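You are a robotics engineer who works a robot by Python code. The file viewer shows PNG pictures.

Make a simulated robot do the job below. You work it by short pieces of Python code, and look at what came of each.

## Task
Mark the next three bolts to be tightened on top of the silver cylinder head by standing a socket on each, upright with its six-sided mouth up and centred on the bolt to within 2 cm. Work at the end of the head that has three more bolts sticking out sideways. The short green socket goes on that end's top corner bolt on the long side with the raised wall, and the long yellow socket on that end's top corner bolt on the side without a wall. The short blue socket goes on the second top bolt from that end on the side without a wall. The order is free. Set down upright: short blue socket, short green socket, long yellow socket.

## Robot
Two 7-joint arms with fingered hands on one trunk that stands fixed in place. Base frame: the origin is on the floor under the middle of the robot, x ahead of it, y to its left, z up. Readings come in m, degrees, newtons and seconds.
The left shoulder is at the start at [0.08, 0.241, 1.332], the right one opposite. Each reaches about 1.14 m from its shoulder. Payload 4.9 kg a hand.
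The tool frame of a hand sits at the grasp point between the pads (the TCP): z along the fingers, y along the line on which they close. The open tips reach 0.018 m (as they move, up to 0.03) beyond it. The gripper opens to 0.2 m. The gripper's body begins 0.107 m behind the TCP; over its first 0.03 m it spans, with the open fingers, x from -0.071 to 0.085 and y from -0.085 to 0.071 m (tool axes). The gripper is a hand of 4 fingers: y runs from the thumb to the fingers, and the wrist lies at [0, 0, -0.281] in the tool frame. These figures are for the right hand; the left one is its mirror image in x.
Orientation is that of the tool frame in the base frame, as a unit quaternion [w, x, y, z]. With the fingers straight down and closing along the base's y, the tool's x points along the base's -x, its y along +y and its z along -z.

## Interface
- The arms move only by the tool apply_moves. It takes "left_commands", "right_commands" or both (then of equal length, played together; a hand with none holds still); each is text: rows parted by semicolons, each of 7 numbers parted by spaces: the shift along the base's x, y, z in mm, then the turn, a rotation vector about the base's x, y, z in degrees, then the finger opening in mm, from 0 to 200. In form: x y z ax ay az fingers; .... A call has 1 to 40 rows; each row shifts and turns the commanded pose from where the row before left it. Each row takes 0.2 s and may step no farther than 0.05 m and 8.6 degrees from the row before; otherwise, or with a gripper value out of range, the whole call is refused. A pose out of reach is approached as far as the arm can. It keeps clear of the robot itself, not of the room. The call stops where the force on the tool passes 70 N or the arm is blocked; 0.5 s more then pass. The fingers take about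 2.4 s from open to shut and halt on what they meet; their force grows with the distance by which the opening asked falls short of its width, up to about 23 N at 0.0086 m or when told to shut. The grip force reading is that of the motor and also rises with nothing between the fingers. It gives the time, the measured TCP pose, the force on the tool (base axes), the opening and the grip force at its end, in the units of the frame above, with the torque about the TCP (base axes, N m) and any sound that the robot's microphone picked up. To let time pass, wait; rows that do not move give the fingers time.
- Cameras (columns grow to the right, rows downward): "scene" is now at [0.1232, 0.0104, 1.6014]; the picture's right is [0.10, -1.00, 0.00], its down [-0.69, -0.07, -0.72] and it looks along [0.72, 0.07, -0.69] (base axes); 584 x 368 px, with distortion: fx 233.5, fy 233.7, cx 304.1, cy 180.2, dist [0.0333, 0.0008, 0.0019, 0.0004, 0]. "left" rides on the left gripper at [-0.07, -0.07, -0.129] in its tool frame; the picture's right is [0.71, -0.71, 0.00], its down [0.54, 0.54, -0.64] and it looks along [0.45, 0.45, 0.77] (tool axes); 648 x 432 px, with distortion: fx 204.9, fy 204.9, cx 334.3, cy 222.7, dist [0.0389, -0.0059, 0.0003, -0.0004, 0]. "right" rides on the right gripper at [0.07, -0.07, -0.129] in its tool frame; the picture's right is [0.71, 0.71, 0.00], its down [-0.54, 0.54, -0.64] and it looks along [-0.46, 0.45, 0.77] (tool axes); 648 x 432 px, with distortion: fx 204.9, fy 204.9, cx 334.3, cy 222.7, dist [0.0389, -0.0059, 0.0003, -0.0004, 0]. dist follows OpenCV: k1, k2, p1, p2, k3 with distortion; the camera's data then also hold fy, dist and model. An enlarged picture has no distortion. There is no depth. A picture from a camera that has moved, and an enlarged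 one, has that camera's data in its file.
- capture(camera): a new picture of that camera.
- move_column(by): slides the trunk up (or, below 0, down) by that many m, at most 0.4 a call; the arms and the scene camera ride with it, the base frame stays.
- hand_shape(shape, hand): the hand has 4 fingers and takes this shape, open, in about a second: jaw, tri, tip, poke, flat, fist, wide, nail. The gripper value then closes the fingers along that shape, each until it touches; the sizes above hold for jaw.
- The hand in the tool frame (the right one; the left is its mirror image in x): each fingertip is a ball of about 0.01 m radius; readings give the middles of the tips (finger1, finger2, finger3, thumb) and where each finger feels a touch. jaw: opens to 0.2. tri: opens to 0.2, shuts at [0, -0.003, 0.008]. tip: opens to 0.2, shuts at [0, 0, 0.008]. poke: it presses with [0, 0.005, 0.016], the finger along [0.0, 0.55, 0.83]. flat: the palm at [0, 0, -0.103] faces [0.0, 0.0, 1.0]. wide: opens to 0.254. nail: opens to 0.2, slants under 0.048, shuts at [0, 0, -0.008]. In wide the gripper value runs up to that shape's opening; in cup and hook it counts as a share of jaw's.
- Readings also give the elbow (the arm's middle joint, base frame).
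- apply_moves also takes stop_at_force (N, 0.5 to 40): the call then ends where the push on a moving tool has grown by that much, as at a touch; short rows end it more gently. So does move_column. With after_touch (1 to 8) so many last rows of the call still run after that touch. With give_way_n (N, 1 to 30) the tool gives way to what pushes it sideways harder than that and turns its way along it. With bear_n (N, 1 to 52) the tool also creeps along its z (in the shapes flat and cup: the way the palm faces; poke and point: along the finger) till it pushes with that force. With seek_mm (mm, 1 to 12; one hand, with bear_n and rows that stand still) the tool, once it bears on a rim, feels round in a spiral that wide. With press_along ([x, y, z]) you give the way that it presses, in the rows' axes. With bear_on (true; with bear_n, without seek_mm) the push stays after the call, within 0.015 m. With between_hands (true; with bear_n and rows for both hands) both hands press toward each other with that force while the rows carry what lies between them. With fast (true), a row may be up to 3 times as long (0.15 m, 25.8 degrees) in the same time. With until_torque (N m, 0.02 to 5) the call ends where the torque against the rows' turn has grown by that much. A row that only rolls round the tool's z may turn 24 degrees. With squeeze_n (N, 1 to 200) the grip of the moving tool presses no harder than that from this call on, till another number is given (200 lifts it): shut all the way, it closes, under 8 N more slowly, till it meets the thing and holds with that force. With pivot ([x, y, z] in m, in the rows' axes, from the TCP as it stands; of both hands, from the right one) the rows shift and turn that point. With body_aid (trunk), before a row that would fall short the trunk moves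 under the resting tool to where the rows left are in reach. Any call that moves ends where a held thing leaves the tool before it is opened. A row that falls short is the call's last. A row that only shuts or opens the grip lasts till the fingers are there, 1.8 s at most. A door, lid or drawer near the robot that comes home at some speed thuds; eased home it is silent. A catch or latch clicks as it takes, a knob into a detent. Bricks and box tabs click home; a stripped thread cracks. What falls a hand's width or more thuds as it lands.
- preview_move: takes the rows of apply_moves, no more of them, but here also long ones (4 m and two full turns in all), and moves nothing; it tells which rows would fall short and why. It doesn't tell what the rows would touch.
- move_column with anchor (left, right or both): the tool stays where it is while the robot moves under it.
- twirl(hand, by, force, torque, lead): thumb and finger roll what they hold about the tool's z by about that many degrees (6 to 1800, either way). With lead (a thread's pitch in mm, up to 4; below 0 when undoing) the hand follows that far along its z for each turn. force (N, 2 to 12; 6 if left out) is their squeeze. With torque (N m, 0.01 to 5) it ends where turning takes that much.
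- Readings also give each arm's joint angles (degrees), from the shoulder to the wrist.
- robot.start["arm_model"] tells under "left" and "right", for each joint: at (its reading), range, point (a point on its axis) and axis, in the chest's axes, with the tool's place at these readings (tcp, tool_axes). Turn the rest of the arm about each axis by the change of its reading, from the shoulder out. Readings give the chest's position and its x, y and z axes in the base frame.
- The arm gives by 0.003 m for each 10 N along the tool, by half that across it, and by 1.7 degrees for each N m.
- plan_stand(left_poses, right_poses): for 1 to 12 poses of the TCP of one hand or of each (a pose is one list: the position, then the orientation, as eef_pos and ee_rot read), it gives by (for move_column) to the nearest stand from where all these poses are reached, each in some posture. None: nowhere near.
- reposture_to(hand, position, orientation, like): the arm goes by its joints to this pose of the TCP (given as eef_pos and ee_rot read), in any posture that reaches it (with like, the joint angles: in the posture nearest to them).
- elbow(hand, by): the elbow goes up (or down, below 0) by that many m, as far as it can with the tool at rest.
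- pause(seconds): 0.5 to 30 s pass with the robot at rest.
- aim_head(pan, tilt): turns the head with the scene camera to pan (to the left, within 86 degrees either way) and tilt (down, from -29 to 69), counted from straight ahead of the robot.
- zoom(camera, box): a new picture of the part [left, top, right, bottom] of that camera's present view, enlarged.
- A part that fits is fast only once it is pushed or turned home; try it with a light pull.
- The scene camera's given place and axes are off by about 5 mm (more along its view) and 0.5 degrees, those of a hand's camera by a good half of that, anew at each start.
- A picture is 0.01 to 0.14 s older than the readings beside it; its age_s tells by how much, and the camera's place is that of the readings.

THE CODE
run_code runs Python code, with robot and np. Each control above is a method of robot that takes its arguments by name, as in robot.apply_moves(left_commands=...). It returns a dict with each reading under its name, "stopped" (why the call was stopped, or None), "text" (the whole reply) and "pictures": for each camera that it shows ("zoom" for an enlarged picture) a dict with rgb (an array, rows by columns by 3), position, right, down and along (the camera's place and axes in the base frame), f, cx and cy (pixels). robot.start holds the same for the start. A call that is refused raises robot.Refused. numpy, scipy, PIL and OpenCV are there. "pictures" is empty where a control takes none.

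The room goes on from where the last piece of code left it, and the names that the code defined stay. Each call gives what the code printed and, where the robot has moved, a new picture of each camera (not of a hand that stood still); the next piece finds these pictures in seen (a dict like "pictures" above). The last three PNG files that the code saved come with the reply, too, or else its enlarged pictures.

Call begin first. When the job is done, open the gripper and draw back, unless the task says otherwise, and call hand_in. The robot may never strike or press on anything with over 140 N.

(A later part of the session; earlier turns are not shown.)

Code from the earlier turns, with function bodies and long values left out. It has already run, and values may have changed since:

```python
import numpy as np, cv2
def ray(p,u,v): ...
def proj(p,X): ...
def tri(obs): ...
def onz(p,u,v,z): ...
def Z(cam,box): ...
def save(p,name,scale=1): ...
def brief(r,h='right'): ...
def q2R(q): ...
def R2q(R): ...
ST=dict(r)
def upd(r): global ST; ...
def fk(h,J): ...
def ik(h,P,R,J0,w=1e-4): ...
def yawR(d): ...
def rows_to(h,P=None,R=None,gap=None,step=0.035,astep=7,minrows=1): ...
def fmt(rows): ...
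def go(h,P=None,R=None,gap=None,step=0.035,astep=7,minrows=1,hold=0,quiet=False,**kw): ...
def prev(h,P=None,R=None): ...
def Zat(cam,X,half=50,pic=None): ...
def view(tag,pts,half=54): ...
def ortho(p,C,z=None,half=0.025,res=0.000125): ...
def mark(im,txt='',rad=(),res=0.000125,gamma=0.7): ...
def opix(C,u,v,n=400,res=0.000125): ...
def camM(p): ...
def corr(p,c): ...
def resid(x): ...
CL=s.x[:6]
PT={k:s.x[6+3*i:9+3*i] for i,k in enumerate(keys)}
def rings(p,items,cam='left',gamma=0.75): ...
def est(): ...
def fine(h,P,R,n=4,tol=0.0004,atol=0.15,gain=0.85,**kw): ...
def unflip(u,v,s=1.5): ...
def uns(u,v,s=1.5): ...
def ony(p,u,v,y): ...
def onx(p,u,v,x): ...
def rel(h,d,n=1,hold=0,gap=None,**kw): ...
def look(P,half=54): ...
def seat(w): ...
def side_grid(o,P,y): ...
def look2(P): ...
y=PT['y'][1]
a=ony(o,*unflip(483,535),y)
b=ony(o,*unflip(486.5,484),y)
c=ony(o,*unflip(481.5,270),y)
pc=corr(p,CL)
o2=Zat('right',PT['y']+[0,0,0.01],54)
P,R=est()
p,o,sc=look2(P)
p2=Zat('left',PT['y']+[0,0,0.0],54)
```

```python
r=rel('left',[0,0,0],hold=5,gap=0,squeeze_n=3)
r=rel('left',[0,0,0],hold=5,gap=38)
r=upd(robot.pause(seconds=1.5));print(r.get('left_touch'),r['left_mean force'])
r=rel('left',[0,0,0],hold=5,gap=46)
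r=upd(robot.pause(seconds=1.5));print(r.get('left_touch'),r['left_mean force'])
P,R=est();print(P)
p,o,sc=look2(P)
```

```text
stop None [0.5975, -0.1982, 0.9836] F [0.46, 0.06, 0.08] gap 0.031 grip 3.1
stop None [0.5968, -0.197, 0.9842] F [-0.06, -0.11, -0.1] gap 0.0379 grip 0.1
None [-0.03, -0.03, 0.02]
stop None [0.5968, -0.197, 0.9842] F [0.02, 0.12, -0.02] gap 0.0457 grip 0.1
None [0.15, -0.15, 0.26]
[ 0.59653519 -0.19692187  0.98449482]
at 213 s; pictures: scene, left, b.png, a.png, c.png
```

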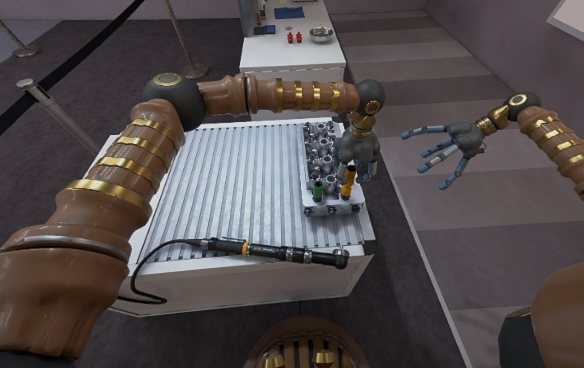

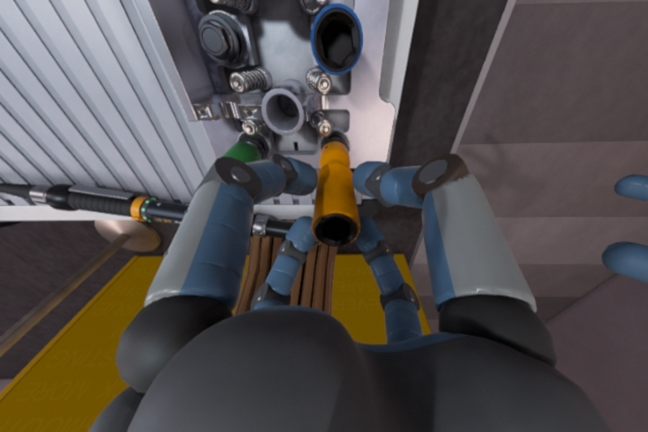

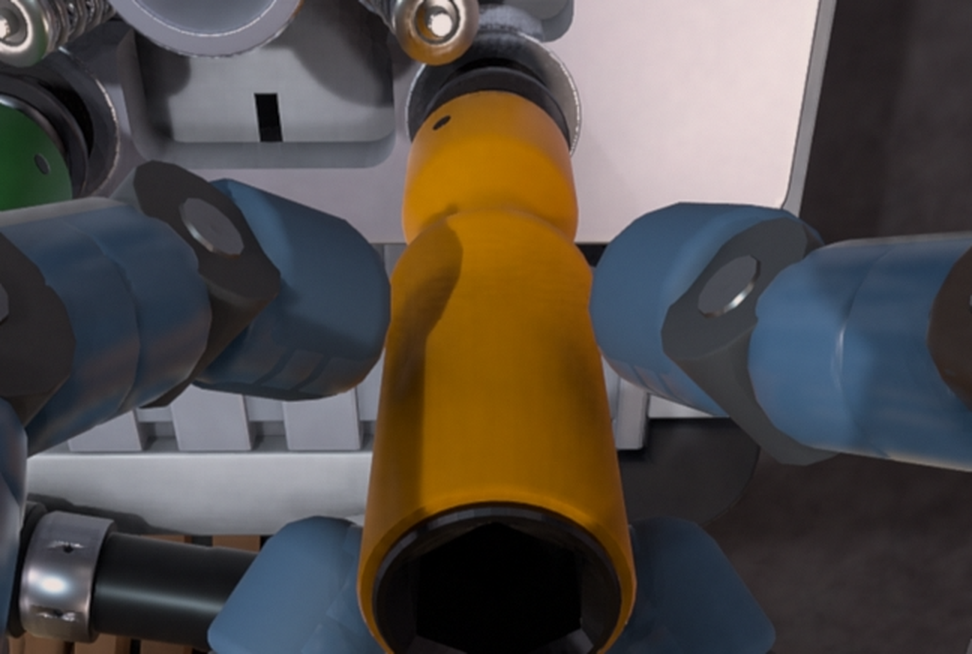

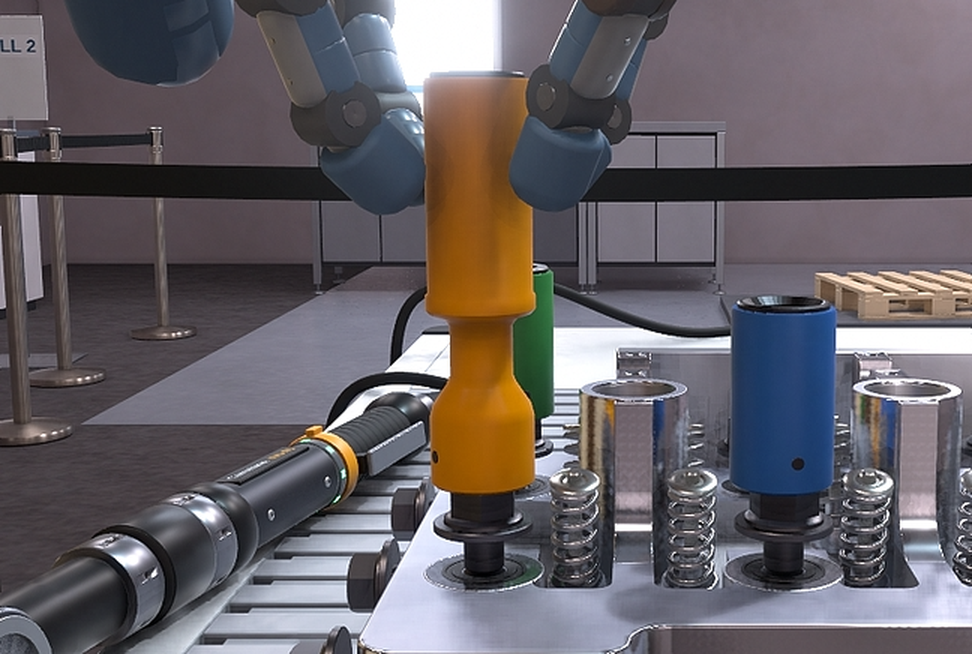

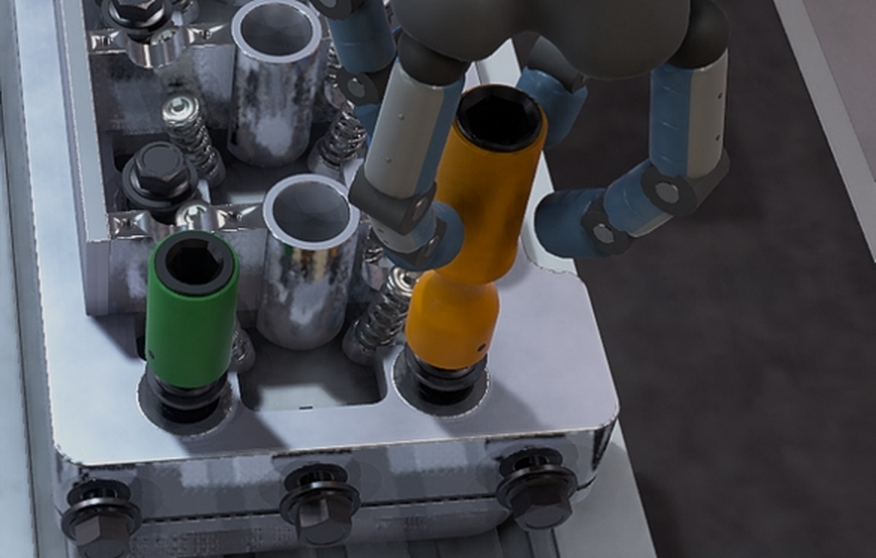

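```python
r=rel('left',[0,0,0],hold=4,gap=80)
rel('left',[0,0,60],n=8)
rel('left',[0,0,90],n=4,hold=2)
est()
r=go('left',[0.66,0.28,1.18],yawR(0),gap=200,step=0.03,hold=2)
oA=Zat('right',[0.645,-0.19,0.93],85)
r=upd(robot.pause(seconds=10))
oB=Zat('right',[0.645,-0.19,0.93],85);save(oB['rgb'][::-1,::-1],'a.png',1.5)
print('mean picture change over 10 s',np.abs(cv2.GaussianBlur(oA['rgb'],(5,5),0).astype(float)-cv2.GaussianBlur(oB['rgb'],(5,5),0)).mean())
sc=Zat('scene',[0.66,-0.15,0.9],60);save(sc,'c.png',1.5)
```

```text
stop None [0.5968, -0.197, 0.9842] F [0.11, -0.02, -0.05] gap 0.0797 grip 0.0
stop None [0.5985, -0.1981, 1.0441] F [-0.7, 0.6, 0.0] gap 0.0798 grip 0.0
stop None [0.5971, -0.1972, 1.1324] F [-0.43, 0.17, 0.45] gap 0.0798 grip 0.1
stop None | pos [0.6596, 0.2773, 1.1801] rot [-0.003, -0.001, 1.0, 0.001] F [0.7, 0.0, 0.3] gap 0.1994 grip 0.0 J [54.3, 98.6, -80.3, 104.9, -79.2, 97.1, -37.9] elbow [0.369, 0.5783, 1.404]
mean picture change over 10 s 7.972357901989655
at 232 s; pictures: scene, left, a.png, c.png
```

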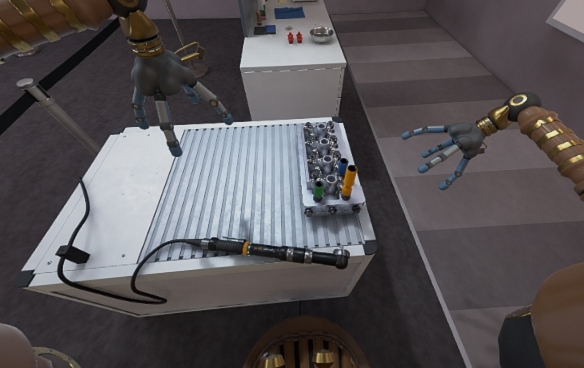

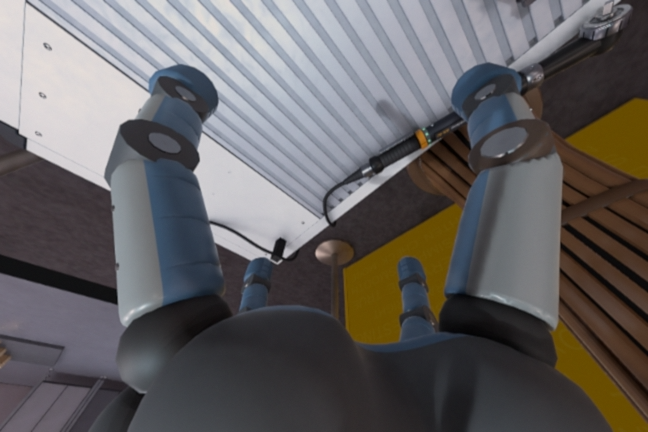

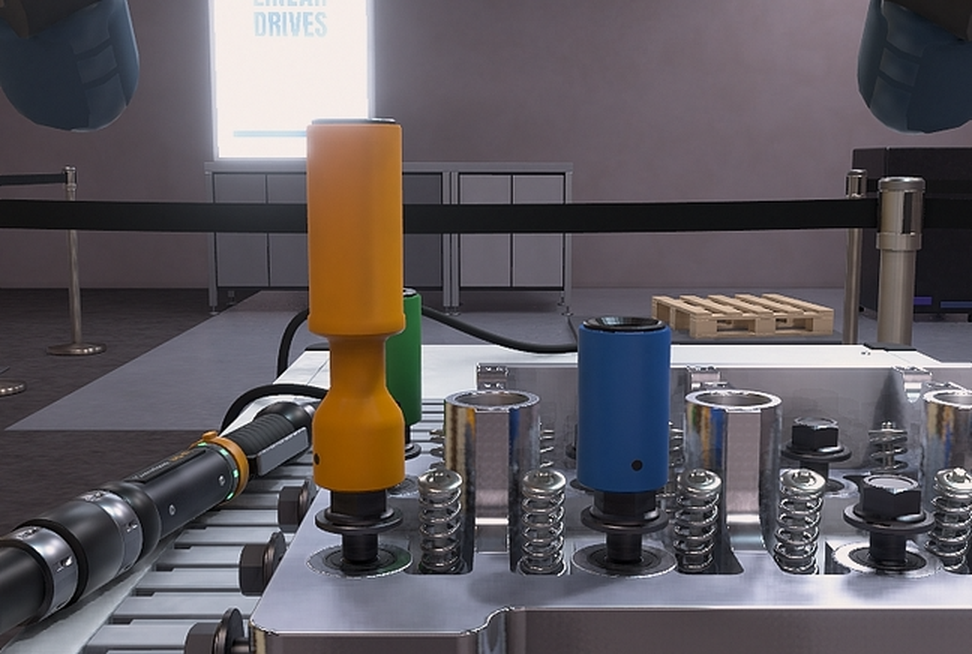

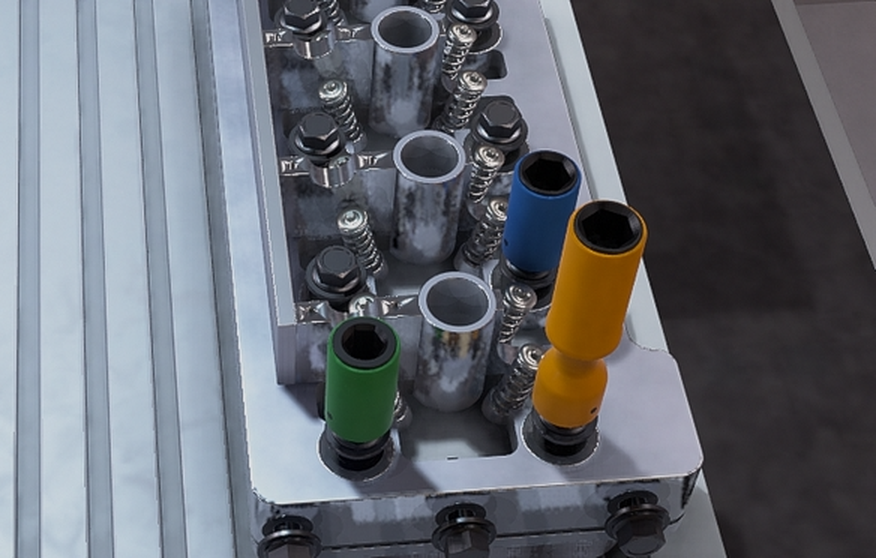

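```python
def cen(o,lo,hi,y):
    hsv=cv2.cvtColor(o['rgb'],cv2.COLOR_RGB2HSV)
    m=((hsv[...,0]>=lo)&(hsv[...,0]<=hi)&(hsv[...,1]>130)&(hsv[...,2]>45)).astype(np.uint8)
    m=cv2.morphologyEx(m,cv2.MORPH_OPEN,np.ones((5,5),np.uint8))
    n,l,st,c=cv2.connectedComponentsWithStats(m);i=1+np.argmax(st[1:,4])
    return ony(o,*c[i],y)
for o_ in (oA,oB):
    print('cx,cy',o_['cx'],o_['cy'],'mean',o_['rgb'].mean().round(1),'yellow',cen(o_,8,28,PT['y'][1]),'blue',cen(o_,100,118,PT['b'][1]),'green part',cen(o_,50,80,PT['g'][1]))
r=go('right',np.array(ST['right_eef_pos'])+[0,-0.06,0.16],step=0.025,hold=2)
r=upd(robot.pause(seconds=5))
sc=Zat('scene',[0.70,-0.15,0.9],75);save(sc,'c.png',1.5)
oC=Zat('right',[0.70,-0.16,0.9],85);save(oC['rgb'][::-1,::-1],'a.png',1.5)
```

```text
cx,cy 313.6 217.0 mean 101.8 yellow [ 0.5974 -0.1986  0.9362] blue [ 0.6983 -0.1987  0.8986] green part [ 0.6078 -0.0925  0.9033]
cx,cy 313.6 217.0 mean 94.2 yellow [ 0.5975 -0.1986  0.9364] blue [ 0.6984 -0.1987  0.8984] green part [ 0.6078 -0.0925  0.902 ]
stop None | pos [0.6503, -0.5391, 1.1209] rot [0.139, -0.354, 0.863, 0.333] F [0.6, 0.4, 0.9] gap 0.1999 grip 0.0 J [73.9, 80.2, -75.3, 71.9, -61.1, 100.6, 49.0] elbow [0.243, -0.6539, 1.2666]
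at 239 s; pictures: scene, right, c.png, a.png
```

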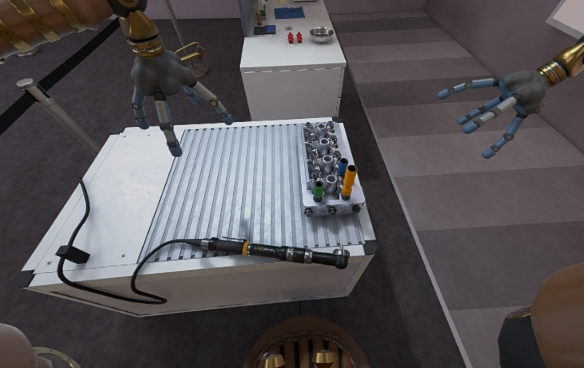

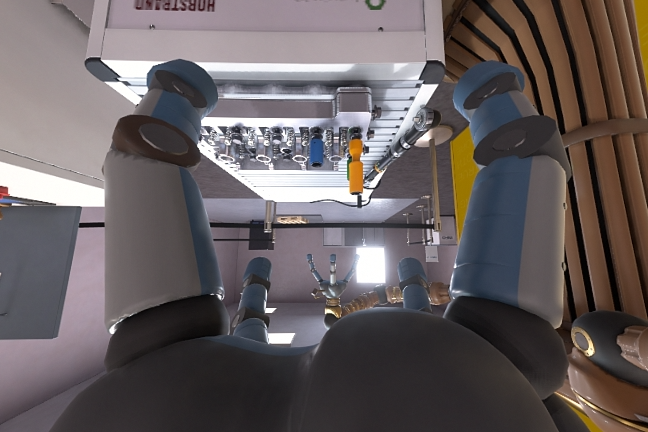

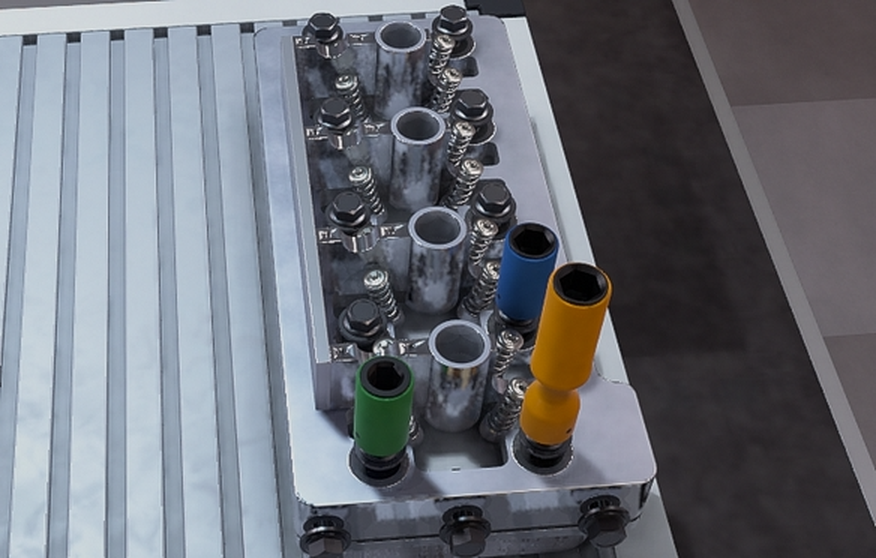

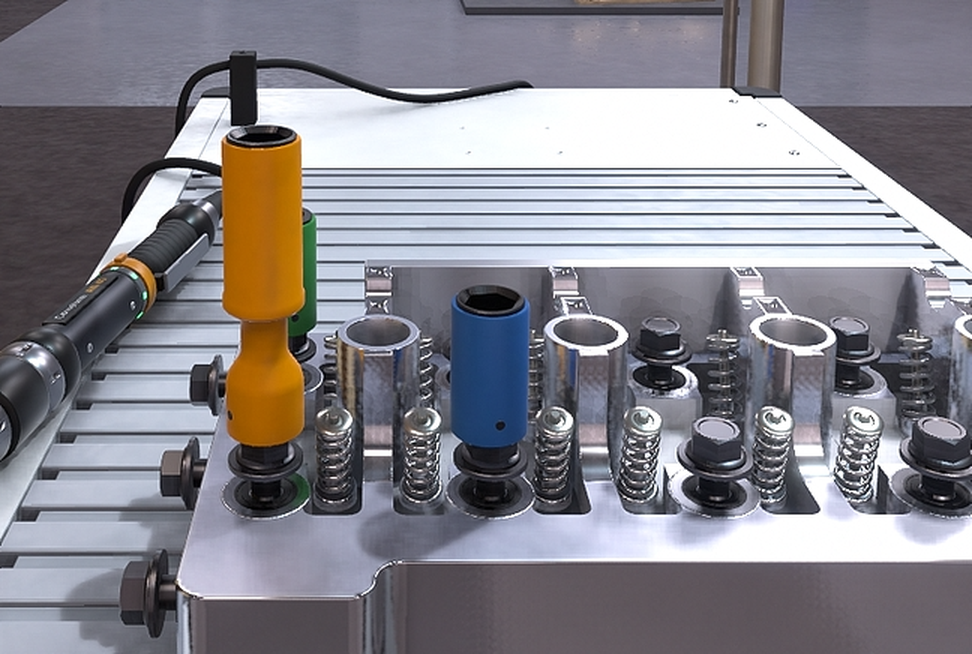

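Request:
hand_in()

```text
Handed in.
```

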